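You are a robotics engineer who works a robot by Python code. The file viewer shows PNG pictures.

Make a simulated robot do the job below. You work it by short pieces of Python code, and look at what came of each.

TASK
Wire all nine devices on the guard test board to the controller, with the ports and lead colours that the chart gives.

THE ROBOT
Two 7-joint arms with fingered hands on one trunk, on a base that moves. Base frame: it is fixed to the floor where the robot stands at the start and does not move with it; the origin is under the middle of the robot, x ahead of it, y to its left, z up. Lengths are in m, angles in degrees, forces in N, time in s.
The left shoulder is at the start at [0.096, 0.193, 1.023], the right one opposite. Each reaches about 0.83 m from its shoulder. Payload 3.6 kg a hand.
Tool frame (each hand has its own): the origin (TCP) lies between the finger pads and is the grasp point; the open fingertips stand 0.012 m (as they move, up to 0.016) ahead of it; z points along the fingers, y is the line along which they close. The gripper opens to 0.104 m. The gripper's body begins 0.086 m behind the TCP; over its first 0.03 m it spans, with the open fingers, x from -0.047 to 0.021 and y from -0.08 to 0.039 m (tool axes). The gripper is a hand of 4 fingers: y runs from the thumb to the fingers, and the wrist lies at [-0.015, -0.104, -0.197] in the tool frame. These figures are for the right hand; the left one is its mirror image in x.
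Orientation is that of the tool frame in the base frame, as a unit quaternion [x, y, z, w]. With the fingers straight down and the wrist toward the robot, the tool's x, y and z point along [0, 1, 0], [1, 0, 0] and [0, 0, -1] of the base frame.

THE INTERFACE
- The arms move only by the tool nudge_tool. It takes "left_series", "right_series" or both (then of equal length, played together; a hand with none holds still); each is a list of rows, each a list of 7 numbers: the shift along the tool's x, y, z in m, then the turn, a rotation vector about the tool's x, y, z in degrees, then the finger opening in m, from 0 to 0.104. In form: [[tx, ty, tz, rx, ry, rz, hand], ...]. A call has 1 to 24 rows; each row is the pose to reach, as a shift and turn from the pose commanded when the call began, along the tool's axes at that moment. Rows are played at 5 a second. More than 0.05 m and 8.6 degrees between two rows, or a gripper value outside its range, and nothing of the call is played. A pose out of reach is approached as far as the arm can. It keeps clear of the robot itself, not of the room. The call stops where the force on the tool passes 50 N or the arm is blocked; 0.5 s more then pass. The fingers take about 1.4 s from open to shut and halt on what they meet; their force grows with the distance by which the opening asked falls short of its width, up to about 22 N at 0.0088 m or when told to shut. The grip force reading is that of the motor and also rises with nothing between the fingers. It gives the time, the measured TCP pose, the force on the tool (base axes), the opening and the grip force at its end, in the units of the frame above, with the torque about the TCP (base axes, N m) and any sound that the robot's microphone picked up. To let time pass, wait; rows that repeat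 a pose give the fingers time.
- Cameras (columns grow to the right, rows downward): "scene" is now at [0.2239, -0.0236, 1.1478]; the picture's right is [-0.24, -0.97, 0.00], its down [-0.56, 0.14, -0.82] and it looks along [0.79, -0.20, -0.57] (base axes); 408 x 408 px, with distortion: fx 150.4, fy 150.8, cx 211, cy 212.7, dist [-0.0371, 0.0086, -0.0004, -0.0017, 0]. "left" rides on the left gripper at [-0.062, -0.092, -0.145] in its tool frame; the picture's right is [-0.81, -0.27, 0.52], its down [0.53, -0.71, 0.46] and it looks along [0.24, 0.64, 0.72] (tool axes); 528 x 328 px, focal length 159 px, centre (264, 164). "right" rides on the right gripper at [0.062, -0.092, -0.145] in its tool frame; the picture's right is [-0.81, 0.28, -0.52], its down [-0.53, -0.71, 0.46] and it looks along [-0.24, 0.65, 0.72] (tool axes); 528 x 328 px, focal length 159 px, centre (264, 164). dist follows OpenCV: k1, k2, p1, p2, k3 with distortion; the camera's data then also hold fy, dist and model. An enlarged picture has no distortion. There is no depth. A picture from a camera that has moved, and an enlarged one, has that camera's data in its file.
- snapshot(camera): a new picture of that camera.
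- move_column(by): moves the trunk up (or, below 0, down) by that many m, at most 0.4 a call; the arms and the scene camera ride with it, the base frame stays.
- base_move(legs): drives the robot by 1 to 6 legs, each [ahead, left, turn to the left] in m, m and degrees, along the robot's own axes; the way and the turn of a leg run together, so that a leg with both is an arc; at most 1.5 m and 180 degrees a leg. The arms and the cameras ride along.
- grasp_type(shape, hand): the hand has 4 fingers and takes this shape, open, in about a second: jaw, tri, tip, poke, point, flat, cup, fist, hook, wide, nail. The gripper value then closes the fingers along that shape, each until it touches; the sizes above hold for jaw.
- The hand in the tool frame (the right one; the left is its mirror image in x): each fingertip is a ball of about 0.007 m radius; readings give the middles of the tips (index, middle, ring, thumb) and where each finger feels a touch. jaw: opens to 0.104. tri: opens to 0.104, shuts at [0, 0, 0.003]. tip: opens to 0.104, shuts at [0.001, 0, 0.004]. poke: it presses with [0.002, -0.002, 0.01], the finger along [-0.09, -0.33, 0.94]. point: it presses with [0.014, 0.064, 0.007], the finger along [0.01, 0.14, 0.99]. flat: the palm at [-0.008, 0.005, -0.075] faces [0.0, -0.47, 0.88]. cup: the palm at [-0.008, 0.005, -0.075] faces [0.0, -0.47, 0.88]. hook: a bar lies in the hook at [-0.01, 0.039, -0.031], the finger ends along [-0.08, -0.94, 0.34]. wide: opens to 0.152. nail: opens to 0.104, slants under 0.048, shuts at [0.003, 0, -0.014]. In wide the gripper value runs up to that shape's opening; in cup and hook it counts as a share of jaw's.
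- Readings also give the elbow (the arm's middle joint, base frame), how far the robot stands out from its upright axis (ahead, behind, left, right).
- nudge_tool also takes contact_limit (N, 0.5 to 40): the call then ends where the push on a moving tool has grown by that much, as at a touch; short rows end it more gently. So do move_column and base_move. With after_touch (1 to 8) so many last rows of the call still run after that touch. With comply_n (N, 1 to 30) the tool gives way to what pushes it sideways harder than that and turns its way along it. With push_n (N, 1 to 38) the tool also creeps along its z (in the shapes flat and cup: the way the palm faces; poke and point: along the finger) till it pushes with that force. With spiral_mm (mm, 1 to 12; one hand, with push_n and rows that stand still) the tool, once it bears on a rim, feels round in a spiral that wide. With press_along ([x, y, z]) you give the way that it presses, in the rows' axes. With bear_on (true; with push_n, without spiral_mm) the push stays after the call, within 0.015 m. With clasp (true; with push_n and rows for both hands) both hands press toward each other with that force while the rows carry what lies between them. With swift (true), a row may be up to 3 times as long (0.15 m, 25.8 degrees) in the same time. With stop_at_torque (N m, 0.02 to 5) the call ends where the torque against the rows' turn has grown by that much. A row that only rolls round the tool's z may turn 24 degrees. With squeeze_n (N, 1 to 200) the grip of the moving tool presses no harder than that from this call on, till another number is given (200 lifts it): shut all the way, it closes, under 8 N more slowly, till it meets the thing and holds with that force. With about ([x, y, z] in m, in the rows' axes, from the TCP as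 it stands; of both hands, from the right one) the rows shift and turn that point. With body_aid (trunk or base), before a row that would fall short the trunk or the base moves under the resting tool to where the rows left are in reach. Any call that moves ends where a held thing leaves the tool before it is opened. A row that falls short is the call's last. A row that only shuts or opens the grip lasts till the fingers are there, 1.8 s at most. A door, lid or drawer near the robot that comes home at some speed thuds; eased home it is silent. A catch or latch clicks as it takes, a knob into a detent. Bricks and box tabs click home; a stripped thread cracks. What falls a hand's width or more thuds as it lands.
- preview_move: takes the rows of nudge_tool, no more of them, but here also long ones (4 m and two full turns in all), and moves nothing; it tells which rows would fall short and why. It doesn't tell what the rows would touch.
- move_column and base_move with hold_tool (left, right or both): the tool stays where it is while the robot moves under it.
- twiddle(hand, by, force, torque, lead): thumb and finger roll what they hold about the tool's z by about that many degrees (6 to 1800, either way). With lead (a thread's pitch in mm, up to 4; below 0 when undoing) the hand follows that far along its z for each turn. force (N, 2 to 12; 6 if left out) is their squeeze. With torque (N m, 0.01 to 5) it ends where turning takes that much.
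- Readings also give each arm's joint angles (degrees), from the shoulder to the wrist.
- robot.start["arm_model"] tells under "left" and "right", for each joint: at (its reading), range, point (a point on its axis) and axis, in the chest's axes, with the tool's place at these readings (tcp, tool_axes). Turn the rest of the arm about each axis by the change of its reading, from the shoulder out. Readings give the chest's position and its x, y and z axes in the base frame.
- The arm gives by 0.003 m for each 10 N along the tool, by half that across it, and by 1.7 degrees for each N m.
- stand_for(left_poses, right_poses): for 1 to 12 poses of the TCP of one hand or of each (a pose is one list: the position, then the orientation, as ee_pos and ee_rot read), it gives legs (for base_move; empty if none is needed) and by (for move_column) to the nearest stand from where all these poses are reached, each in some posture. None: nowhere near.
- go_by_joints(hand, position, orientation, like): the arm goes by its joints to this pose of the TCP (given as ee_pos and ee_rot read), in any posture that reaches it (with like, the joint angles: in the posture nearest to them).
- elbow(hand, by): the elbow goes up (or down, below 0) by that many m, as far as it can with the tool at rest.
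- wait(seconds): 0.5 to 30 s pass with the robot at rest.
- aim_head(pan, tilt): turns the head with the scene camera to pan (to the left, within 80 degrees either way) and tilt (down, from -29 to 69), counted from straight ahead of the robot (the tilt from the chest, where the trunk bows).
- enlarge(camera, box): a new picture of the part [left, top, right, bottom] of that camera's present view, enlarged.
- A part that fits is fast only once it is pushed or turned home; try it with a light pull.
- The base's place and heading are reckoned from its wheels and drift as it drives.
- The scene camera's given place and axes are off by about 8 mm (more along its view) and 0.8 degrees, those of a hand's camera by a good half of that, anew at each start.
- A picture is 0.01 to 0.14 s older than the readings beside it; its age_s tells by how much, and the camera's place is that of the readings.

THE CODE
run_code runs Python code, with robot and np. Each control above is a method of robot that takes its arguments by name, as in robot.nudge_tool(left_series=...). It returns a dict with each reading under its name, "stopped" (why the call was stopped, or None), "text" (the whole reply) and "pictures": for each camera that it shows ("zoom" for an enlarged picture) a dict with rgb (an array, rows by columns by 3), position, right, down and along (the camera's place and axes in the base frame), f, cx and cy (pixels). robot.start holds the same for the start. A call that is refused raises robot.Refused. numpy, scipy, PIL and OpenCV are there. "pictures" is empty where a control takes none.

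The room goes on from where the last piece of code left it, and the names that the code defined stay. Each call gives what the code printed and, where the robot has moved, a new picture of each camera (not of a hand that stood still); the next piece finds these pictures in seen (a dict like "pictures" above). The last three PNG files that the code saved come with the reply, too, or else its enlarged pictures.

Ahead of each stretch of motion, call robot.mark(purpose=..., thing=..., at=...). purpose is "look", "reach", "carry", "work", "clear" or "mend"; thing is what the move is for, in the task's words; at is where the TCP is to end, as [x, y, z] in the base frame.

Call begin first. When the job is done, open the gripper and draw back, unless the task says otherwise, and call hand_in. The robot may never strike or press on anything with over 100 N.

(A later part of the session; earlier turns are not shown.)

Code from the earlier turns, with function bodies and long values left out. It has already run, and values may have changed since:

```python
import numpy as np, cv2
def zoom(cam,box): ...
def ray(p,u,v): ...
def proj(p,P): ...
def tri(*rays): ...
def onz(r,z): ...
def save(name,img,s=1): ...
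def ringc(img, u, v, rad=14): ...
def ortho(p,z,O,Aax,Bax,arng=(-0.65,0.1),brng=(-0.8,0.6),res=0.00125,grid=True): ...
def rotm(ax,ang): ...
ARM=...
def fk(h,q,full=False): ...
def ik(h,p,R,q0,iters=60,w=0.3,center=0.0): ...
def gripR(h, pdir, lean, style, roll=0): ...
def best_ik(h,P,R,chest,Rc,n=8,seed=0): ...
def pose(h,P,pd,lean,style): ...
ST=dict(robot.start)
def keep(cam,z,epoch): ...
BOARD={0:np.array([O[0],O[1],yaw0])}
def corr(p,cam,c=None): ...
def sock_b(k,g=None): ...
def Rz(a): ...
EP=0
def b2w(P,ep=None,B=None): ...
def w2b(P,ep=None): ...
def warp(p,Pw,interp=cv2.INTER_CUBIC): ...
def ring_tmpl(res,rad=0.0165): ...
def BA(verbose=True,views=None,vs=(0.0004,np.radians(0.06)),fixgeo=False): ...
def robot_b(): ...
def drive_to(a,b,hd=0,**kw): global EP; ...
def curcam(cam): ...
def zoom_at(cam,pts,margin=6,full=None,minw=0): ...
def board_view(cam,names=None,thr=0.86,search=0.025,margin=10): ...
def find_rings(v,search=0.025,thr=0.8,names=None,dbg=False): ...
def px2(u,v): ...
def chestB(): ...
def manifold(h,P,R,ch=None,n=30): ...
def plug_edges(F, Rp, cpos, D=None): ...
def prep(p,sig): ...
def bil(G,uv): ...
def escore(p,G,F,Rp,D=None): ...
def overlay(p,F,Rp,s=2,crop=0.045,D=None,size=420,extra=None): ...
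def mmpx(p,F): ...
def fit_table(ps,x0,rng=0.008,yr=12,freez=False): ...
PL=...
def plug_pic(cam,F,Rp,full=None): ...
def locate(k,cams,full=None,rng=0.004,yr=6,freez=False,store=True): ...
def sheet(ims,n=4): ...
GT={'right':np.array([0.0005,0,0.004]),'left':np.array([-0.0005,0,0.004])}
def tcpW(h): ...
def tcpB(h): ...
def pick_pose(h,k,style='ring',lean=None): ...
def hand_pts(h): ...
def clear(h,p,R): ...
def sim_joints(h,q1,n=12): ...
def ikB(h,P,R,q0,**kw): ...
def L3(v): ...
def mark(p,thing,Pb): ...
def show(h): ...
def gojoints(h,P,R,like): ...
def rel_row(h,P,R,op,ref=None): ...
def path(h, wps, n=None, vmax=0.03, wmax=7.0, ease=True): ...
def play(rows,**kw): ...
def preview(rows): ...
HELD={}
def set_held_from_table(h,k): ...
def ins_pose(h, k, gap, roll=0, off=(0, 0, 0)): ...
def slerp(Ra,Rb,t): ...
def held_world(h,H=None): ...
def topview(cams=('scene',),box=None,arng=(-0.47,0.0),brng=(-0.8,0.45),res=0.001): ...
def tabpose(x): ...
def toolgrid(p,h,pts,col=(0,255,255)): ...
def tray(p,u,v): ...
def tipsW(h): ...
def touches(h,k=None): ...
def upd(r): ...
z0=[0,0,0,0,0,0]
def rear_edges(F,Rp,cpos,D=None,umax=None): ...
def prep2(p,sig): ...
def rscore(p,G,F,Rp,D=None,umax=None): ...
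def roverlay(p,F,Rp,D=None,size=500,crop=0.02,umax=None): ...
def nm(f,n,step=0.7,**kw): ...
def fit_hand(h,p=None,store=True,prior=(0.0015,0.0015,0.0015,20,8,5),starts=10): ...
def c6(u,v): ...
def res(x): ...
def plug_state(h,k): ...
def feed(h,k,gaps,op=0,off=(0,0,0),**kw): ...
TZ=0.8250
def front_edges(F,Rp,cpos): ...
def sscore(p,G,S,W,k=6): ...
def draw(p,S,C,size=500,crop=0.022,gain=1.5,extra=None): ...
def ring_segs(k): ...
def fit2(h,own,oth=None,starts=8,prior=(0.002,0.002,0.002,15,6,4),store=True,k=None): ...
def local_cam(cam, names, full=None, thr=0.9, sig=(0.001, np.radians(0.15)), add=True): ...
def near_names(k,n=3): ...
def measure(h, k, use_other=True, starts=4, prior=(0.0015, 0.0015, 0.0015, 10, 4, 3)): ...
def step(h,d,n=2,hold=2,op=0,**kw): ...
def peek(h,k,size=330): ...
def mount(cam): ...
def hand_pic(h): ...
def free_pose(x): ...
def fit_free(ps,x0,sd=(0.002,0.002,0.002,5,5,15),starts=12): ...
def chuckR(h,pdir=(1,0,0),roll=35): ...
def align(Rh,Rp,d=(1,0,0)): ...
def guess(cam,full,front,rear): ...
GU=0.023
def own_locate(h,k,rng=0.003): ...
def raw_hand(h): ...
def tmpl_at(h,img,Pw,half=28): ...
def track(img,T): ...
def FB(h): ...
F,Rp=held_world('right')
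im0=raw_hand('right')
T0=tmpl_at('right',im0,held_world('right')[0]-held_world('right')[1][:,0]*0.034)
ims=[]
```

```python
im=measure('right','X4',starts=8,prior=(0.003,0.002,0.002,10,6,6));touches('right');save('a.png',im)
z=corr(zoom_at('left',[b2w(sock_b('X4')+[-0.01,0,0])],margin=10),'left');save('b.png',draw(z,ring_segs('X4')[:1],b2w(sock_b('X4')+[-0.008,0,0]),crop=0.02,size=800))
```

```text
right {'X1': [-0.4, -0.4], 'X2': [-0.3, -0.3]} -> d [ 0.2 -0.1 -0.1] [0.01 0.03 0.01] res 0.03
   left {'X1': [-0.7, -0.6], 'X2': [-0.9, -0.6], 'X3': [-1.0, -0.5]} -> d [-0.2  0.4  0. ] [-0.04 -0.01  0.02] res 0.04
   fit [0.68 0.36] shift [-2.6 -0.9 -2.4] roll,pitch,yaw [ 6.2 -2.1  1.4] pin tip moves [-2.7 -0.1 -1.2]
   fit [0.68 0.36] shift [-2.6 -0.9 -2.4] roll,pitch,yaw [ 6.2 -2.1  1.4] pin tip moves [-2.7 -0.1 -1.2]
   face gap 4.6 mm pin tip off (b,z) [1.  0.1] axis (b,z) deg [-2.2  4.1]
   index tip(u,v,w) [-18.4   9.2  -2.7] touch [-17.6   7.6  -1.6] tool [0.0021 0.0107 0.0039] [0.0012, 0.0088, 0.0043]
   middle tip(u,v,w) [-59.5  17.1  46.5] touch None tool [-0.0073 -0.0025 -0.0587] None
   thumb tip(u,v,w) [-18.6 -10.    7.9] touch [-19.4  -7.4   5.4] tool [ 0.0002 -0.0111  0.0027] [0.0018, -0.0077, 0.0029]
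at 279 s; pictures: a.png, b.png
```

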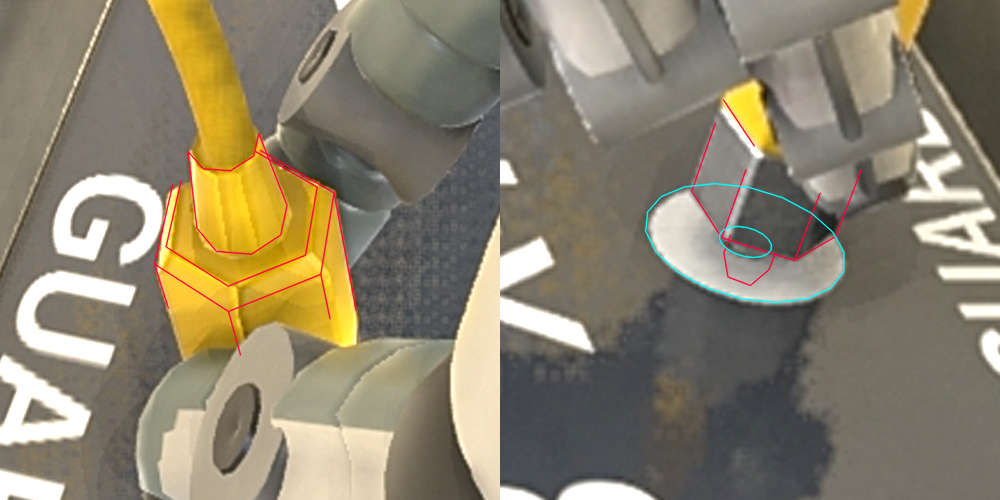

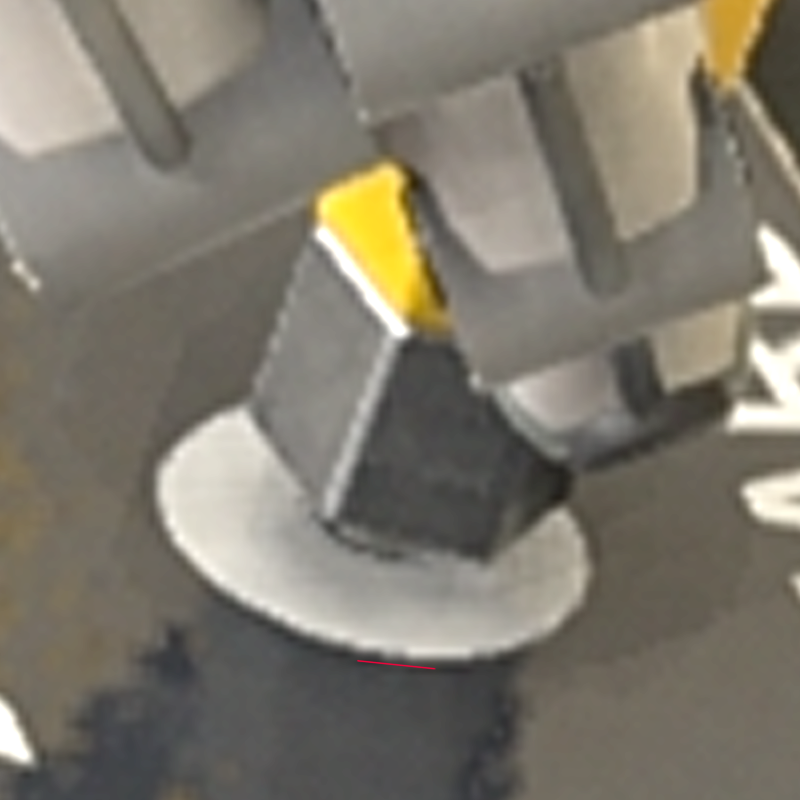

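```python
im0=raw_hand('right');T0=tmpl_at('right',im0,held_world('right')[0]-held_world('right')[1][:,0]*0.034);ims=[]
for i,d in enumerate([[0,-0.0005,0.001],[0,-0.0005,0.001],[0.001,0,0.0005],[0.001,0,0],[0.001,0,0]]):
    r=step('right',d,n=1,hold=3);sh,sc=track(raw_hand('right'),T0);print('   shift mm',sh,sc,'tips',np.array(ST['right_fingertips'])[[0,3]].tolist());ims.append(peek('right','X4',300))
    if r['stopped'] or np.hypot(*sh)>3 or FB('right')[0]<-17 or 'heard' in r['text']: break
save('a.png',np.hstack(ims))
```

```text
right tcpB [-0.0257  0.0597  0.8965] q [90.2, 22.5, -72.9, 81.4, 39.6, -33.3, -37.6] F_B [-11.4  -1.2  -0.6] gap 0.0072 grip 21.6 stopped None
   shift mm [ 0.5 -0.2] 0.66 tips [[0.0016, 0.0116, 0.0037], [0.0002, -0.0111, 0.0027]]
right tcpB [-0.0256  0.0609  0.8971] q [90.3, 22.5, -72.9, 81.4, 39.8, -33.5, -37.6] F_B [-11.5  -1.1  -1.1] gap 0.0072 grip 22.4 stopped None
   shift mm [ 0.7 -0.2] 0.6 tips [[0.0016, 0.0116, 0.0037], [0.0002, -0.0111, 0.0027]]
right tcpB [-0.0234  0.061   0.8971] q [90.5, 22.5, -73.0, 81.0, 40.2, -33.3, -37.9] F_B [-8.9 -0.8 -1.4] gap 0.0067 grip 22.0 stopped None
   shift mm [1.4 0. ] 0.58 tips [[0.0019, 0.0122, 0.0043], [0.0007, -0.0107, 0.0014]]
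>>> heard: snap
right tcpB [-0.0205  0.0605  0.8977] q [90.6, 22.3, -73.0, 80.6, 40.4, -33.0, -38.2] F_B [-8.9 -0.6 -0.1] gap 0.0066 grip 22.5 stopped None
   shift mm [ 1.1 -0.2] 0.61 tips [[0.0019, 0.0122, 0.0043], [0.0012, -0.0104, 0.0015]]
at 297 s; pictures: scene, a.png
```

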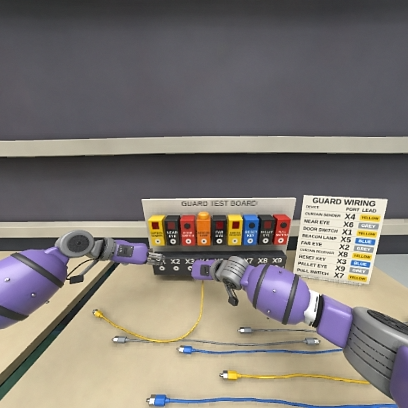

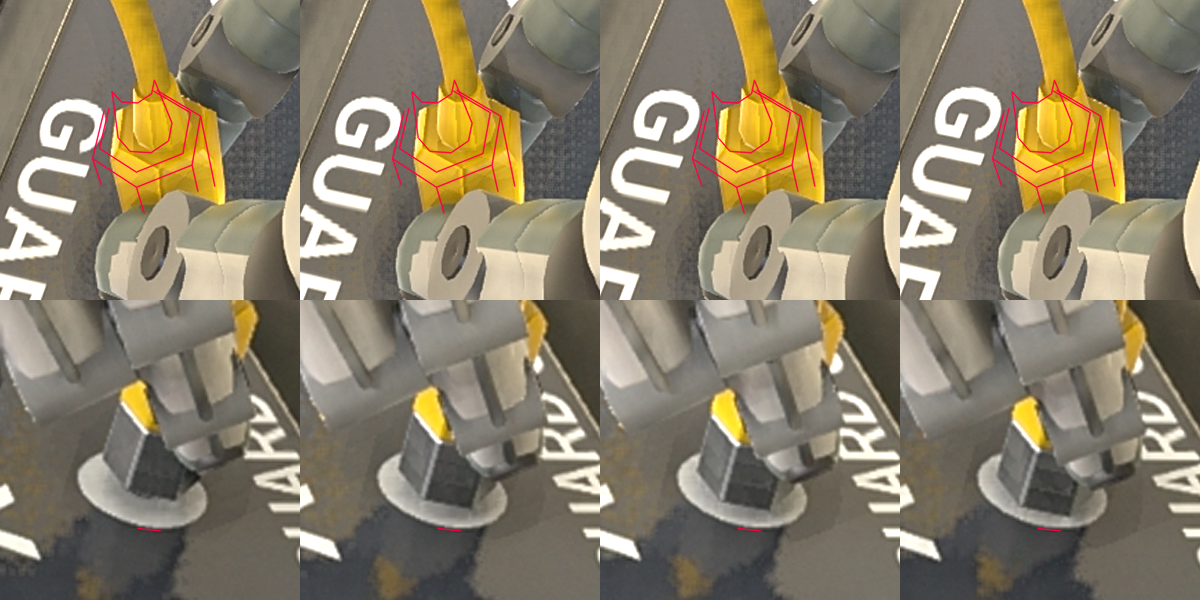

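```python
im=measure('right','X4',starts=8,prior=(0.003,0.002,0.002,10,6,6));ims=[]
for d in (0.003,0.002,0.0015,0.001,0.001):
    r=step('right',[-d,0,0],n=2,hold=2);ims.append(peek('right','X4',250))
    if FB('right')[0]>2.2 or 'heard' in r['text']: break
save('a.png',im);save('b.png',np.hstack(ims))
```

```text
right {'X1': [-3.7, 0.6], 'X2': [-3.2, 0.6]} -> d [-0.  -1.3 -0.2] [ 0.14 -0.   -0.02] res 0.12
   left {'X1': [-0.7, -0.6], 'X2': [-0.9, -0.6], 'X3': [-1.0, -0.5]} -> d [-0.2  0.4  0. ] [-0.04 -0.    0.03] res 0.05
   fit [0.69 0.36] shift [-0.7  0.9  1.1] roll,pitch,yaw [-2.7  4.2 -1.4] pin tip moves [-0.8  0.1 -1.3]
   fit [0.68 0.33] shift [-0.8  0.6  1.4] roll,pitch,yaw [-3.2  3.1 -2.6] pin tip moves [-0.8 -0.9 -0.3]
   face gap 0.7 mm pin tip off (b,z) [ 1.1 -0.2] axis (b,z) deg [-1.7 -0.3]
right tcpB [-0.0228  0.0602  0.8986] q [90.4, 22.5, -72.9, 81.2, 39.9, -33.3, -37.9] F_B [-2.6  1.3 -2.3] gap 0.0066 grip 21.8 stopped None
right tcpB [-0.0233  0.06    0.8988] q [90.2, 22.6, -72.7, 81.6, 39.4, -33.5, -37.5] F_B [ 0.9  0.3 -3.2] gap 0.0065 grip 22.1 stopped None
right tcpB [-0.0237  0.0579  0.8973] q [90.1, 22.8, -72.6, 81.8, 39.3, -33.5, -37.5] F_B [ 3.9  1.7 -3.3] gap 0.0067 grip 22.1 stopped None
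at 314 s; pictures: scene, a.png, b.png
```

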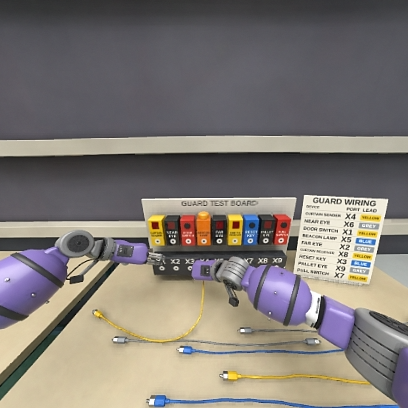

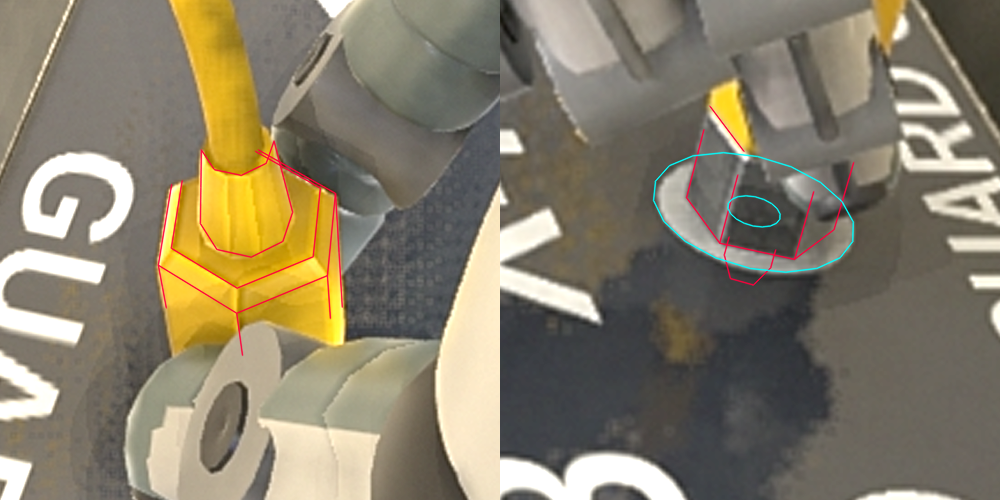

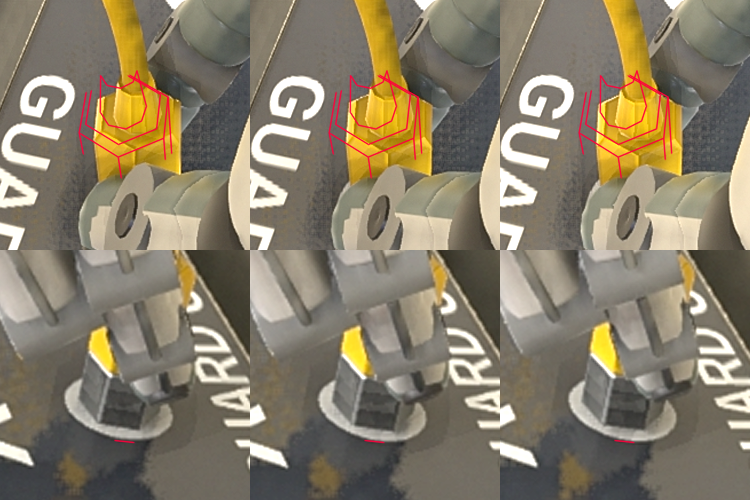

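```python
DONE={'X4':'L8r'}
CH0=(np.array([0.0531,0,1.1759]),rotm([0,1,0],np.arcsin(0.4729)))
def chest_at(a,b,hd=0,ch=None):
    c,Rc=ch or CH0;Rh=Rz(np.radians(hd));return np.array([a,b,0])+Rh@c,Rh@Rc
def best_post(h,P,R,ch,seeds=([60,25,-45,100,0,-90,20],[85,35,-75,100,10,-95,45],[80,30,-50,80,65,-50,-70],[35,20,-20,110,-20,-80,0])):
    c,Rc=ch;m=ARM[h];best=None
    for s in seeds:
        q,ep,er=ik(h,Rc.T@(np.array(P)-c),Rc.T@R,s,iters=30,center=0.25)
        if ep>0.002 or er>1 or q[5]>0: continue
        pts=c+fk(h,q,True)[2]@Rc.T
        mg=min((q-m['rng'][:,0]).min(),(m['rng'][:,1]-q).min())
        if pts[3][2]<0.92 and pts[3][0]>-0.56: mg=min(mg,(pts[3][2]-0.89)*300)
        if best is None or mg>best[0]: best=(mg,q,pts[3])
    return best
for k,h in (('L6r','right'),):
    for hd in (0,-15):
        for a,b in ((-0.70,0.03),(-0.75,0.03),(-0.70,0.1),(-0.73,-0.17)):
            o=best_post(h,*pick_pose(h,k),chest_at(a,b,hd));print(k,a,b,hd,None if o is None else (round(o[0]),np.round(o[1]),np.round(o[2],2)))
for L in ('L5','L7','L4'):
    bc=(PL[L+'l'][1]+PL[L+'r'][1])/2
    for da in (0.42,0.48,0.54,0.6):
        a=PL[L+'l'][0]-da
        o=[best_post(h,*pick_pose(h,L+h[0]),chest_at(a,bc)) for h in('left','right')];print(L,round(a,2),round(bc,2),[None if t is None else (round(t[0]),np.round(t[1]).tolist()) for t in o])
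```

```text
L6r -0.7 0.03 0 (25, array([ 29.,   6., -16., 119., -46., -85., -10.]), array([-0.6 , -0.19,  0.86]))
L6r -0.75 0.03 0 (30, array([ 38.,   7., -17., 108., -43., -85.,  -8.]), array([-0.6 , -0.19,  0.87]))
L6r -0.7 0.1 0 (24, array([ 28.,  16.,  -9., 120., -35., -83., -10.]), array([-0.6 , -0.18,  0.87]))
L6r -0.73 -0.17 0 (6, array([ 113.,    2., -122.,   93.,   47., -109.,   82.]), array([-0.35, -0.35,  1.12]))
L6r -0.7 0.03 -15 (26, array([ 40.,   3., -32., 107., -45., -85.,  -8.]), array([-0.6 , -0.2 ,  0.87]))
L6r -0.75 0.03 -15 (27, array([ 53.,   7., -40.,  96., -36., -88.,   1.]), array([-0.59, -0.23,  0.89]))
L6r -0.7 0.1 -15 (34, array([ 40.,  11., -26., 109., -36., -81.,  -9.]), array([-0.61, -0.17,  0.87]))
L6r -0.73 -0.17 -15 (7, array([  56.,  -15.,  -59.,   79.,  -45., -102.,   14.]), array([-0.54, -0.31,  0.91]))
L5 -0.69 -0.18 [(19, [25.0, 12.0, -22.0, 125.0, -47.0, -92.0, -5.0]), (19, [23.0, 6.0, -17.0, 125.0, -47.0, -84.0, -11.0])]
L5 -0.75 -0.18 [(28, [33.0, 5.0, -17.0, 114.0, -47.0, -86.0, -9.0]), (30, [34.0, 7.0, -18.0, 113.0, -43.0, -85.0, -10.0])]
L5 -0.81 -0.18 [(30, [44.0, 7.0, -19.0, 101.0, -43.0, -85.0, -5.0]), (32, [45.0, 9.0, -20.0, 100.0, -39.0, -83.0, -6.0])]
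L5 -0.87 -0.18 [(31, [55.0, 8.0, -23.0, 86.0, -38.0, -83.0, -0.0]), (33, [56.0, 10.0, -24.0, 85.0, -35.0, -80.0, -1.0])]
L7 -0.62 -0.35 [(19, [22.0, 4.0, -17.0, 125.0, -50.0, -85.0, -11.0]), (16, [21.0, 12.0, -18.0, 128.0, -41.0, -82.0, -12.0])]
L7 -0.68 -0.35 [(28, [33.0, 5.0, -17.0, 114.0, -46.0, -86.0, -9.0]), (27, [32.0, 12.0, -19.0, 117.0, -37.0, -82.0, -11.0])]
L7 -0.74 -0.35 [(30, [44.0, 7.0, -19.0, 101.0, -42.0, -85.0, -6.0]), (34, [43.0, 13.0, -21.0, 104.0, -34.0, -81.0, -8.0])]
L7 -0.8 -0.35 [(31, [55.0, 8.0, -23.0, 86.0, -38.0, -82.0, -0.0]), (36, [54.0, 13.0, -25.0, 89.0, -30.0, -77.0, -4.0])]
L4 -0.73 -0.29 [(17, [27.0, 21.0, -29.0, 127.0, -41.0, -96.0, 1.0]), (15, [18.0, 5.0, -17.0, 129.0, -50.0, -85.0, -11.0])]
L4 -0.79 -0.29 [(28, [32.0, 7.0, -18.0, 116.0, -44.0, -85.0, -10.0]), (26, [29.0, 6.0, -17.0, 118.0, -47.0, -85.0, -10.0])]
L4 -0.85 -0.29 [(31, [43.0, 8.0, -20.0, 103.0, -40.0, -84.0, -7.0]), (30, [40.0, 7.0, -18.0, 106.0, -43.0, -85.0, -7.0])]
L4 -0.91 -0.29 [(32, [54.0, 9.0, -23.0, 88.0, -36.0, -81.0, -2.0]), (31, [51.0, 8.0, -21.0, 92.0, -39.0, -83.0, -3.0])]
at 314 s; pictures: none, as the robot has not moved
```

```python
def elbow_b(h): return w2b(ST[h+'_elbow'])
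def release(h,name,tail=None,other=None):
    p0,R0=tcpB(h);mark('clear',name,p0+[-0.04,0,0.035])
    rows=[rel_row(h,p0+[0.0015,0,0],R0,0.018),rel_row(h,p0+[0.0015,0,0],R0,0.03),rel_row(h,p0+[0.0,0,0.002],R0,0.03),rel_row(h,p0+[-0.006,0,0.009],R0,0.03),rel_row(h,p0+[-0.018,0,0.021],R0,0.03),rel_row(h,p0+[-0.035,0,0.035],R0,0.03)]
    return play({h:rows})
r=release('right','plug in port X4')
locate('L6r',['scene'],rng=0.003)
Pg,Rg=pick_pose('right','L6r');p0,R0=tcpB('right')
mark('reach','right plug of the grey lead for X6',Pg)
rows={'right':path('right',[([-0.14,-0.06,0.935],slerp(R0,Rg,0.45),0.03),(Pg+[0.005,0.015,0.07],slerp(R0,Rg,0.97),0.024),(Pg+[0,0,0.05],Rg,0.021)],vmax=0.035,wmax=7.5)}
print(len(rows['right']),preview(rows))
r=play(rows);print('elbow',elbow_b('right'))
ims,x=locate('L6r',['right'],rng=0.003,store=False)
z=corr(zoom('right',[170,150,320,245]),'right')
save('a.png',np.hstack([cv2.resize(ims[0],(500,500)),cv2.resize(ortho(z,0.820,b2w([0,0,0]),*Rz(BOARD[EP][2]).T[:2],arng=(-0.29,-0.19),brng=(-0.31,-0.21),res=0.0002,grid=False),(500,500))]))
```

```text
right tcpB [-0.0604  0.0593  0.9327] q [89.6, 26.7, -69.9, 95.0, 35.4, -42.5, -31.6] F_B [-0.2 -0.2  0.3] gap 0.0294 grip 0.1 stopped None
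L6r [ -0.2393  -0.2805 -90.9874] score 0.37 moved [ 0.3 -2.6]
14 every row is in reach
right fingertips at the last pose, as now bent (base frame): [[0.845, -0.082, 0.879], [0.837, -0.039, 0.916], [0.832, -0.042, 0.934], [0.805, -0.062, 0.879]]
right tcpB [-0.2389 -0.2545  0.8803] q [53.4, 37.2, -45.4, 123.9, -18.6, -112.9, 15.6] F_B [ 0.2 -0.  -0.9] gap 0.0217 grip 0.1 stopped None
elbow [-0.5035 -0.3358  0.9383]
L6r [ -0.2398  -0.2825 -90.6711] score 0.49 moved [-0.5 -2.1]
at 325 s; pictures: scene, right, a.png
```

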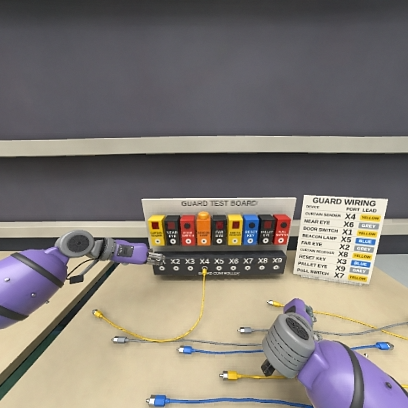

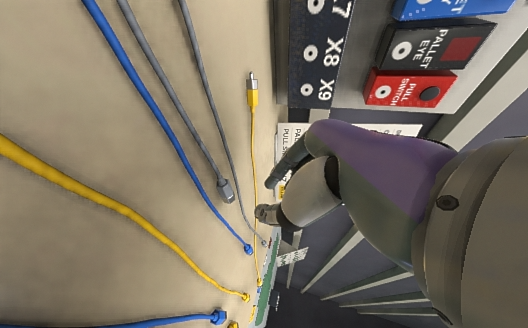

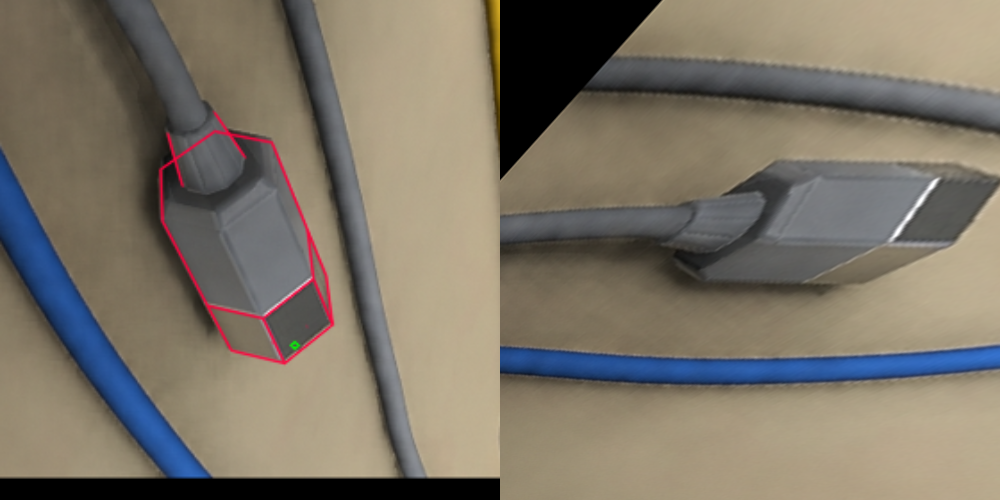

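```python
def descend(h,k,voff=0.0,op=0.024):
    Pg,Rg=pick_pose(h,k);Pg=Pg+Rg[:,1]*voff;Pg[2]=0.8305;p0,R0=tcpB(h)
    ts=[0.15,0.4,0.62,0.78,0.89,0.96,1.0];rows=[]
    for t in ts:
        s=min(1,t*1.6);P=p0+(Pg-p0)*s;P[2]=p0[2]+(Pg[2]-p0[2])*t;rows.append(rel_row(h,P,slerp(R0,Rg,s),op))
    return rows
def pinch(h,k,op=0.024,push=7):
    p,R=tcpB(h);dn=R.T@np.array([0,0,-1.0])
    r=play({h:[z0+[op]]*4+[z0+[0.0]]*2},push_n=push,press_along=L3(dn),squeeze_n=200);touches(h,k)
    p,R=tcpB(h);a,b,y=PL[k];F=R.T@(np.array([a,b,TZ])-p);Rp=R.T@Rz(np.radians(y))
    # the plug centres itself between the tips
    G=F-Rp[:,0]*GU;G=G+Rp[:,1]*((GT[h]-G)@Rp[:,1])+Rp[:,2]*((GT[h]-G)@Rp[:,2]-0.002)
    HELD[h]=(G+Rp[:,0]*(GU-0.002),Rp);return r
def own_fit(h,starts=6,prior=(0.002,0.0008,0.0012,15,5,4)):
    im=fit2(h,hand_pic(h),None,starts=starts,prior=prior);touches(h);return im
GT['left']=np.array([-0.0006,0,0.0032]);GU=0.0245
PL['L6r']=[-0.2396,-0.2812,-90.8]
r=play({'right':descend('right','L6r',voff=0.002,op=0.0217)});touches('right','L6r');print('elbow',elbow_b('right'))
im1=overlay(hand_pic('right'),*tabpose(PL['L6r']),size=500,crop=0.04,extra=tipsW('right')[[0,2]])
save('a.png',im1)
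```

```text
right tcpB [-0.2359 -0.256   0.8314] q [49.2, 36.4, -47.4, 117.3, -22.0, -106.0, 20.5] F_B [ 0.3  0.5 -0.1] gap 0.0217 grip 0.0 stopped None
   index tip(u,v,w) [-22.8  21.4   2.9] touch None tool [0.0013 0.018  0.0041] None
   middle tip(u,v,w) [-56.9  -0.8  42.6] touch None tool [-0.0093 -0.0042 -0.0472] None
   thumb tip(u,v,w) [-22.8 -15.8   4.3] touch None tool [ 0.0002 -0.0192  0.0032] None
elbow [-0.5184 -0.334   0.929 ]
at 330 s; pictures: scene, right, a.png
```

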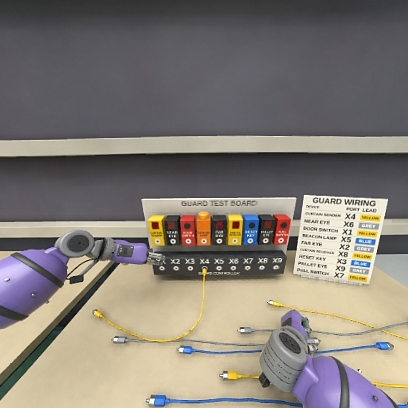

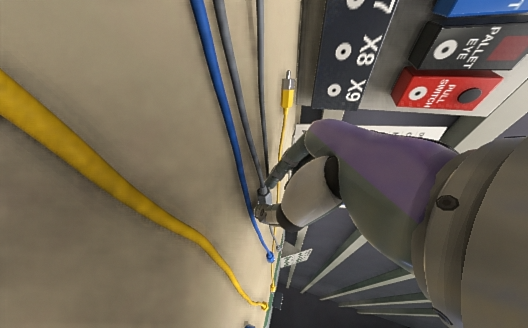

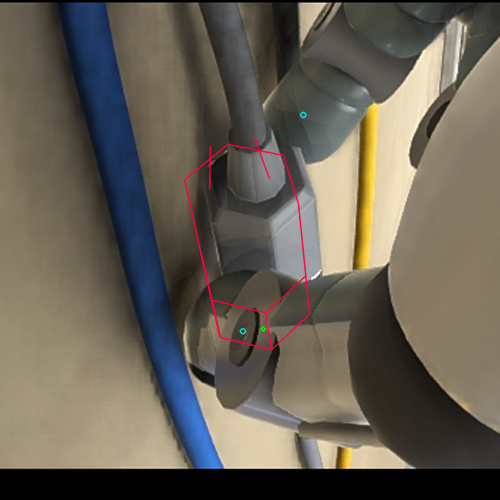

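```python
pinch('right','L6r',op=0.0217)
mark('carry','grey lead to port X6',ins_pose('right','X6',0)[0])
p,R=tcpB('right')
r=play({'right':[rel_row('right',p+d,R,0) for d in ([0,0,0.003],[0,0.001,0.009],[0.002,0.004,0.018],[0.005,0.008,0.026])]})
save('a.png',own_fit('right'))
```

```text
right tcpB [-0.2338 -0.2556  0.8296] q [49.2, 36.2, -47.6, 116.8, -22.8, -105.5, 20.9] F_B [ 2.1 -0.8  7.9] gap 0.0104 grip 22.3 stopped None
   index tip(u,v,w) [-22.   20.7   1.7] touch [-18.4  20.   -4. ] tool [0.0002 0.0152 0.0048] [0.0025, 0.0144, 0.0111]
   middle tip(u,v,w) [-57.5   0.9  40.6] touch None tool [-0.0093 -0.0042 -0.0472] None
   thumb tip(u,v,w) [-22.7  -8.6   4.2] touch [-22.2  -5.    0.6] tool [-0.0015 -0.0141  0.0025] [0.001, -0.0105, 0.0051]
right tcpB [-0.2289 -0.2476  0.852 ] q [51.9, 34.7, -46.7, 118.4, -21.6, -108.8, 17.3] F_B [ 0.4 -0.   0.3] gap 0.0093 grip 9.8 stopped None
   fit [0.6 0. ] shift [-1.  -0.6  0.4] roll,pitch,yaw [0.3 3.  1.7] pin tip moves [-1.1  0.4 -1.3]
   fit [0.59 0.  ] shift [-0.9  0.   0.6] roll,pitch,yaw [8.1 2.3 3.2] pin tip moves [-1.   1.8 -0.6]
   index tip(u,v,w) [-20.1  12.6   0.7] touch [-20.    8.7   3.1] tool [0.0014 0.0121 0.0039] [-0.0007, 0.0082, 0.0027]
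   middle tip(u,v,w) [-65.4  -0.9  44.3] touch None tool [-0.0093 -0.0024 -0.0578] None
   thumb tip(u,v,w) [-22.  -12.5   2.7] touch [-21.   -8.1   0.1] tool [ 0.0003 -0.0131  0.0017] [0.002, -0.0087, 0.0039]
at 336 s; pictures: scene, right, a.png
```

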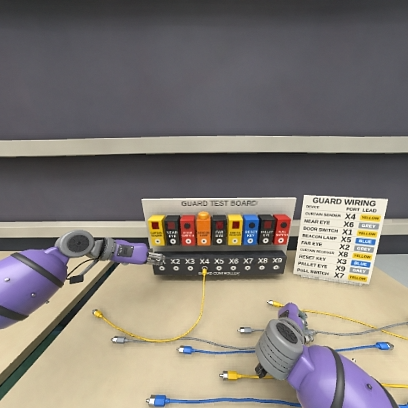

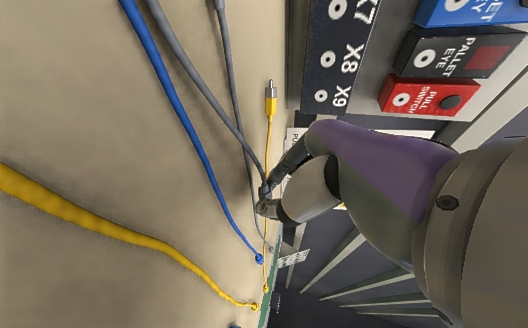

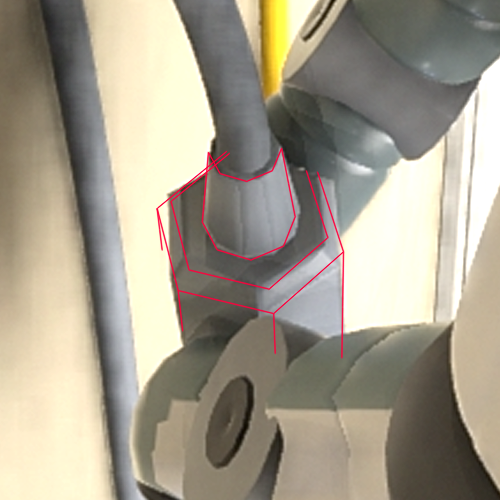

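```python
import inspect
h='right'
F,Rp=HELD[h];HELD[h]=(F,Rp@rotm([1,0,0],np.radians(13)))
im=own_fit(h,starts=5,prior=(0.002,0.0008,0.0012,5,5,4))
save('a.png',im)
print(HELD[h])
sc=curcam('scene');save('b.png',sc['rgb'],2)
P,R=ins_pose(h,'X6',0.02);print(P,sock_b('X6'),tcpB(h)[0])
print(ikB(h,P,R,ST['right_joint angles']))
show('left');show('right');print(robot_b())
```

```text
fit [0.62 0.  ] shift [-1.2  0.5  1.2] roll,pitch,yaw [ 0.7 -1.4  1.3] pin tip moves [-1.3  1.2  1.9]
   fit [0.62 0.  ] shift [-2.1  0.5  1.1] roll,pitch,yaw [-0.2 -0.2  3. ] pin tip moves [-2.1  2.2  1.2]
   index tip(u,v,w) [-18.7  11.9  -3.5] touch [-18.6   8.7  -0.3] tool [0.0014 0.0121 0.0039] [-0.0007, 0.0082, 0.0027]
   middle tip(u,v,w) [-62.9  10.1  43.1] touch None tool [-0.0093 -0.0024 -0.0578] None
   thumb tip(u,v,w) [-20.9 -12.    4.4] touch [-19.9  -8.4   0.8] tool [ 0.0003 -0.0131  0.0017] [0.002, -0.0087, 0.0039]
(array([-0.0104,  0.0005,  0.019 ]), array([[-0.5877, -0.163 , -0.7925],
       [ 0.0441,  0.9716, -0.2325],
       [ 0.8079, -0.1716, -0.5638]]))
[-0.0415 -0.0597  0.8964] [ 0.     -0.0601  0.8937] [-0.2289 -0.2476  0.852 ]
(array([ 92.7401,  42.7576, -79.1054,  91.9492,  52.543 , -23.2879, -45.1543]), np.float64(2.384562611833939e-07), np.float64(7.621357784798212e-05))
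left tcpB [-0.0605  0.2694  0.9802] q [79.9, 51.2, -38.4, 88.2, 89.4, -56.9, -87.2] F_B [ 0.  -0.3 -0.2] gap 0.0973 grip 0.1 stopped None
right tcpB [-0.2289 -0.2476  0.852 ] q [51.9, 34.7, -46.7, 118.4, -21.6, -108.8, 17.3] F_B [ 0.4 -0.   0.3] gap 0.0093 grip 9.8 stopped None
[-0.7034  0.0271  0.2818]
at 340 s; pictures: a.png, b.png
```

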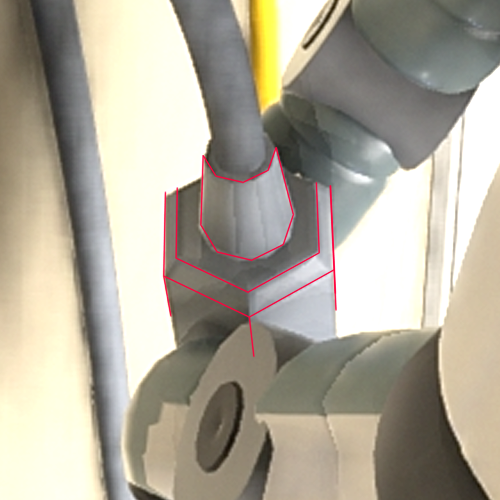

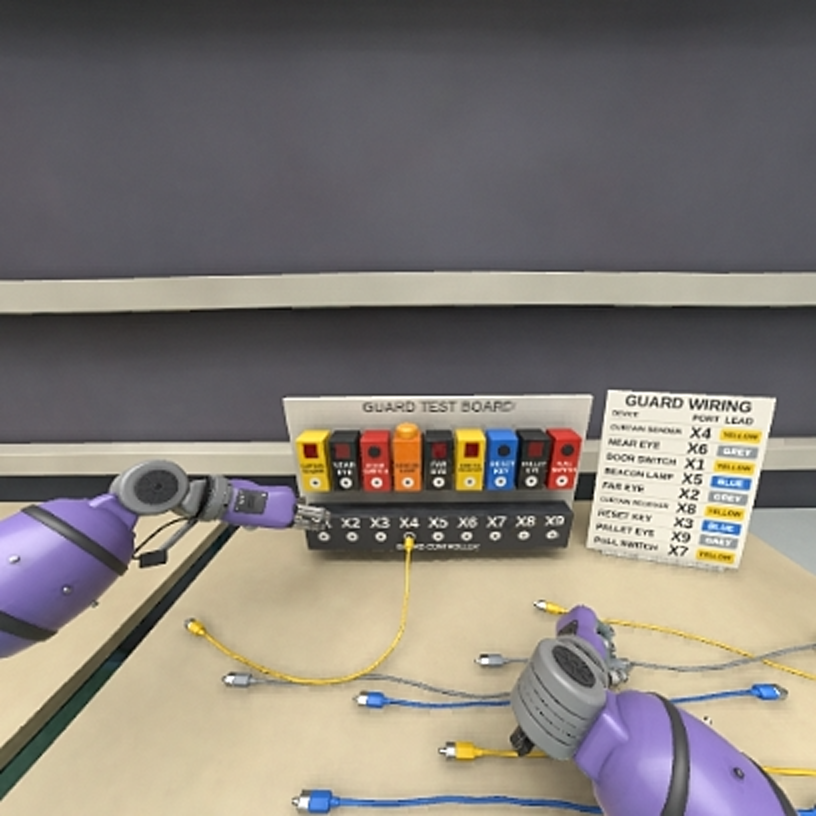

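```python
h='right';k='X6'
p0,R0=tcpB(h);P,R=ins_pose(h,k,0.019)
mark('carry','grey lead, plug to X6',ins_pose(h,k,0.0)[0])
wps=[(p0+[0.005,0.02,0.04],slerp(R0,R,0.12),0),(np.array([-0.15,-0.11,0.915]),slerp(R0,R,0.7),0),(P+[-0.03,0,0.004],R,0),(P,R,0)]
rows=path(h,wps,vmax=0.022,wmax=6.5);print(len(rows));t=preview({h:rows});print(t)
if 'short' not in t or 'no row' in t.lower():
    play({h:rows});print(elbow_b(h));touches(h)
```

```text
18
every row is in reach
right fingertips at the last pose, as now bent (base frame): [[1.093, 0.036, 0.894], [1.047, 0.044, 0.939], [1.049, 0.04, 0.956], [1.081, 0.014, 0.896]]
right tcpB [-0.0431 -0.0581  0.8985] q [85.4, 41.5, -68.3, 92.7, 53.9, -28.2, -52.4] F_B [-0.1  0.5 -0.1] gap 0.0091 grip 10.0 stopped None
[-0.4157 -0.3485  1.0387]
   index tip(u,v,w) [-16.8  12.9  -3.5] touch [-17.6   8.8  -1.6] tool [0.0001 0.0131 0.0052] [-0.0002, 0.0087, 0.0042]
   middle tip(u,v,w) [-64.   10.   43.5] touch None tool [-0.0089 -0.0027 -0.0589] None
   thumb tip(u,v,w) [-21.3  -9.7   3.2] touch [-20.3  -5.3   0.7] tool [ 0.0012 -0.0106  0.0017] [0.0018, -0.0057, 0.0031]
at 345 s; pictures: scene, right
```

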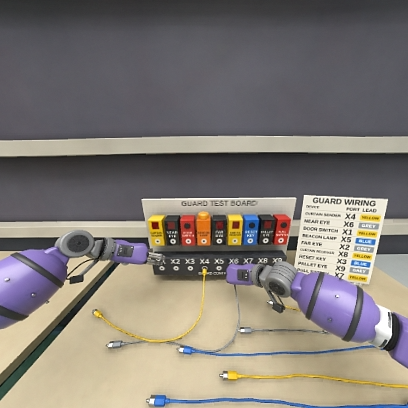

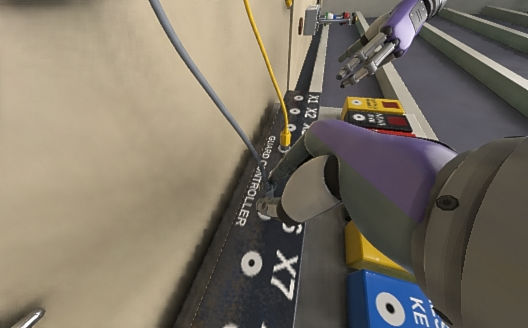

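```python
im=measure('right','X6');save('a.png',im)
save('b.png',topview(arng=(-0.40,0.02),brng=(-0.8,0.5),res=0.00125))
```

```text
right no rings
   left {'X3': [-0.5, -1.2], 'X5': [-0.6, -1.4], 'X6': [-0.7, -1.5]} -> d [-0.4  0.3 -0.2] [-0.   -0.09 -0.03] res 0.06
   fit [0.57 0.24] shift [ 0.6 -1.   1.3] roll,pitch,yaw [-2.6  0.2  2.3] pin tip moves [0.6 0.3 1.3]
   fit [0.55 0.25] shift [2.7 0.2 0.3] roll,pitch,yaw [5.2 0.9 3.1] pin tip moves [ 2.7  1.9 -0.2]
   face gap 21.0 mm pin tip off (b,z) [1.5 3.3] axis (b,z) deg [2.2 0.4]
at 353 s; pictures: a.png, b.png
```

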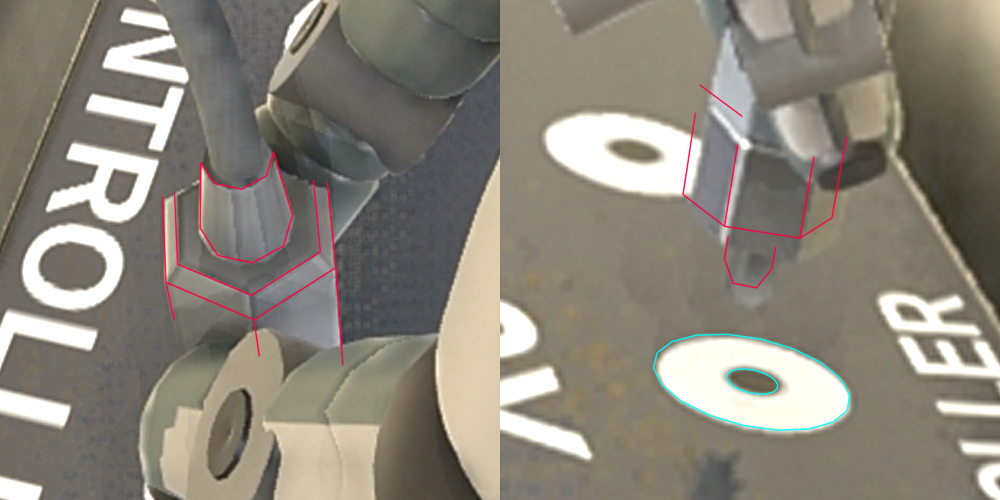

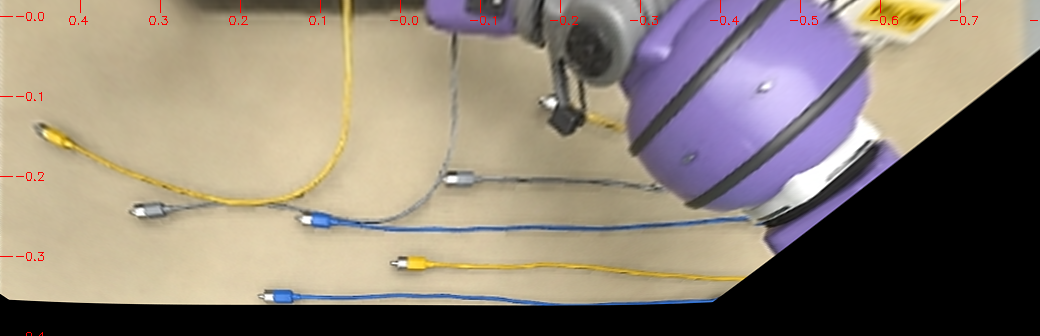

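```python
h='right';k='X6'
F,Rp=HELD[h];HELD[h]=(F+Rp[:,0]*0.0024+Rp[:,1]*0.0008-Rp[:,2]*0.0008,Rp@rotm([1,0,0],np.radians(5)))
im=measure(h,k,starts=6,prior=(0.0008,0.0012,0.0012,6,3,3));save('a.png',im)
print(HELD[h])
```

```text
right no rings
   left {'X3': [-0.5, -1.2], 'X5': [-0.6, -1.4], 'X6': [-0.7, -1.5], 'X7': [-0.9, -1.2]} -> d [-0.5  0.3 -0.1] [-0.01 -0.07  0.01] res 0.20
   fit [0.57 0.27] shift [-0.6  0.6 -0.7] roll,pitch,yaw [ 4.1 -0.3 -1.8] pin tip moves [-0.6 -0.4 -0.6]
   fit [0.57 0.27] shift [-0.6  0.6 -0.7] roll,pitch,yaw [ 4.  -0.3 -1.8] pin tip moves [-0.6 -0.4 -0.6]
   face gap 19.3 mm pin tip off (b,z) [2.2 2.1] axis (b,z) deg [0.3 0.1]
(array([-0.0118,  0.0013,  0.0209]), array([[-0.5892, -0.2471, -0.7693],
       [ 0.0512,  0.9388, -0.3407],
       [ 0.8063, -0.2401, -0.5405]]))
at 358 s; pictures: a.png
```

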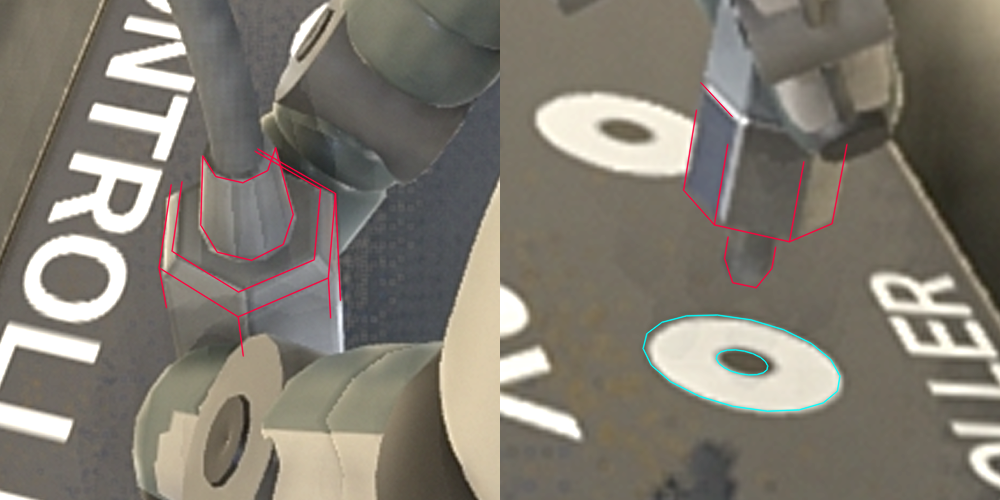

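```python
h='right';k='X6'
F,Rp=HELD[h];HELD[h]=(F,Rp@rotm([1,0,0],np.radians(-4)))
step(h,[0.007,-0.0019,-0.0021],n=2,hold=1)
im=measure(h,k,starts=4,prior=(0.0008,0.0008,0.0008,3,3,3));save('a.png',im)
```

```text
right tcpB [-0.0351 -0.0604  0.8964] q [86.3, 40.8, -69.2, 90.3, 56.3, -27.2, -54.7] F_B [-0.  -0.4 -0.6] gap 0.0095 grip 9.9 stopped None
   right no rings
   left {'X3': [-0.5, -1.2], 'X5': [-0.6, -1.4], 'X6': [-0.6, -1.4], 'X7': [-0.7, -1.6]} -> d [-0.4  0.3 -0.2] [ 0.   -0.09 -0.02] res 0.06
   fit [0.55 0.24] shift [-0.   0.8 -1.1] roll,pitch,yaw [ 2.1 -3.1 -2.2] pin tip moves [-0.1 -0.5  0.6]
   fit [0.55 0.23] shift [ 0.1  1.  -1.3] roll,pitch,yaw [ 3.6 -2.7 -2. ] pin tip moves [ 0.1 -0.1  0.2]
   face gap 11.3 mm pin tip off (b,z) [-0.7  0.4] axis (b,z) deg [-2.7  2.5]
at 366 s; pictures: scene, right, a.png
```

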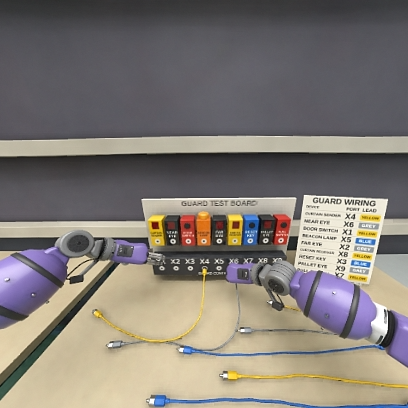

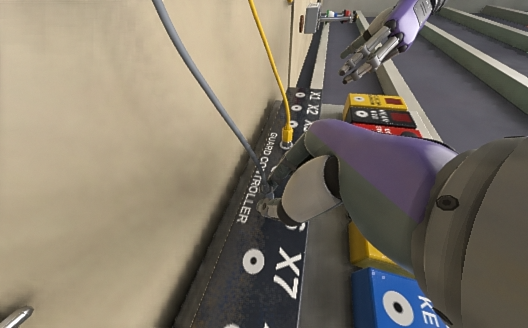

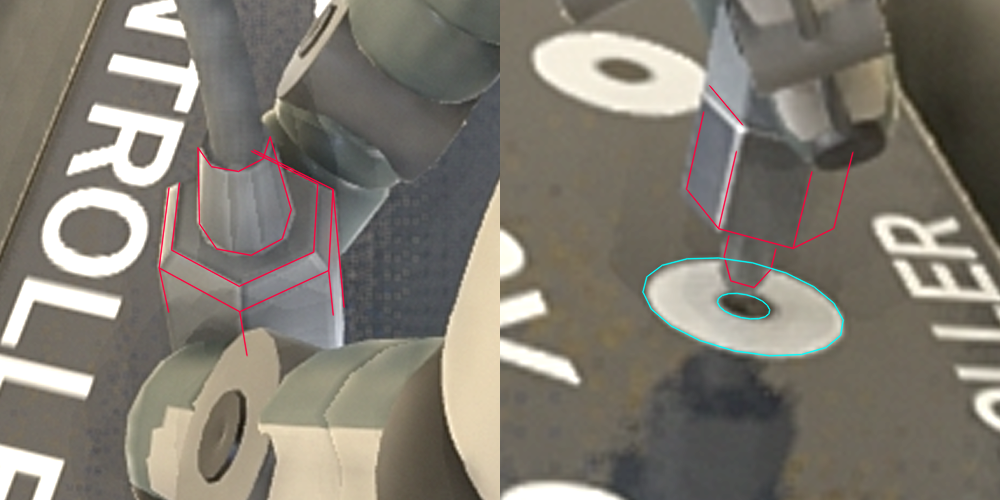

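```python
h='right';k='X6'
mark('work','grey lead, press plug into X6',ins_pose(h,k,0.0)[0])
def rsteps(h,ds,op=0,**kw):
    p,R=tcpB(h);return play({h:[[float(v) for v in R.T@np.array(d,float)]+[0,0,0,op] for d in ds]},**kw)
rsteps(h,[[0.002,0.0003,-0.0005],[0.004,0.0003,-0.0005],[0.006,0.0003,-0.0002],[0.008,0.0003,0.0003],[0.008,0.0003,0.0003]],contact_limit=7)
touches(h);plug_state(h,k);save('a.png',peek(h,k))
```

```text
right tcpB [-0.0292 -0.0597  0.8949] q [87.1, 39.9, -69.9, 88.3, 58.3, -26.5, -56.6] F_B [-3.5  0.5 -0.3] gap 0.0103 grip 22.2 stopped None
   index tip(u,v,w) [-21.9   9.   -3.5] touch [-20.2   6.7  -1.5] tool [0.0023 0.0108 0.004 ] [0.0003, 0.008, 0.0046]
   middle tip(u,v,w) [-64.5  11.8  46. ] touch None tool [-0.0086 -0.0019 -0.0592] None
   thumb tip(u,v,w) [-21.9 -11.7   7.1] touch [-21.8  -7.8   4. ] tool [-0.0005 -0.0121  0.0018] [0.0008, -0.0075, 0.0029]
   face gap 5.5 mm pin tip off (b,z) [-0.  -1.1] axis (b,z) deg [-2.7  2.4]
at 370 s; pictures: scene, right, a.png
```

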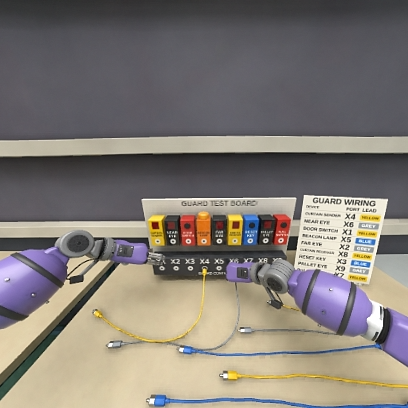

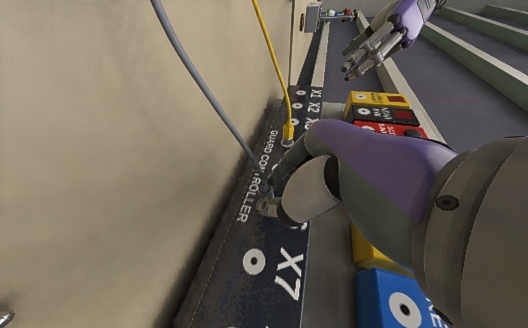

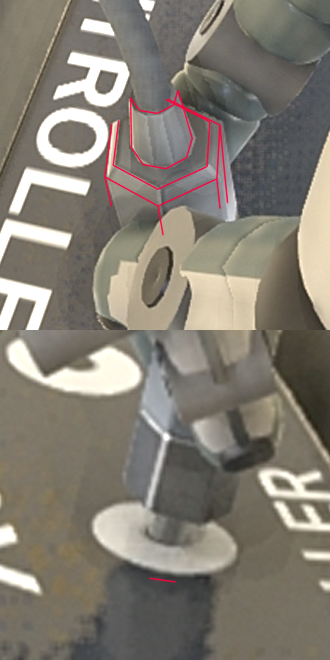

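```python
r=rsteps(h,[[0.0025,0,0.0008],[0.005,0,0.0016],[0.0075,0,0.0023],[0.0095,0,0.0028],[0.0095,0,0.0028]],contact_limit=13)
touches(h);plug_state(h,k);save('a.png',peek(h,k))
```

```text
>>> heard: snap
right tcpB [-0.0228 -0.059   0.898 ] q [88.5, 39.2, -70.6, 86.3, 61.4, -26.3, -59.0] F_B [-8.8  1.7 -1.2] gap 0.0097 grip 22.4 stopped None
   index tip(u,v,w) [-21.3  10.6  -2.5] touch [-20.9   7.5  -2.3] tool [0.0008 0.012  0.0036] [0.0012, 0.009, 0.0044]
   middle tip(u,v,w) [-65.3  10.9  44.5] touch None tool [-0.0068 -0.0022 -0.0587] None
   thumb tip(u,v,w) [-23.2 -11.5   4.2] touch [-23.9  -6.2   2.7] tool [ 0.0024 -0.011   0.0024] [0.0027, -0.0055, 0.0017]
   face gap -1.0 mm pin tip off (b,z) [0.9 1.9] axis (b,z) deg [-2.5  2.3]
at 376 s; pictures: scene, right, a.png
```

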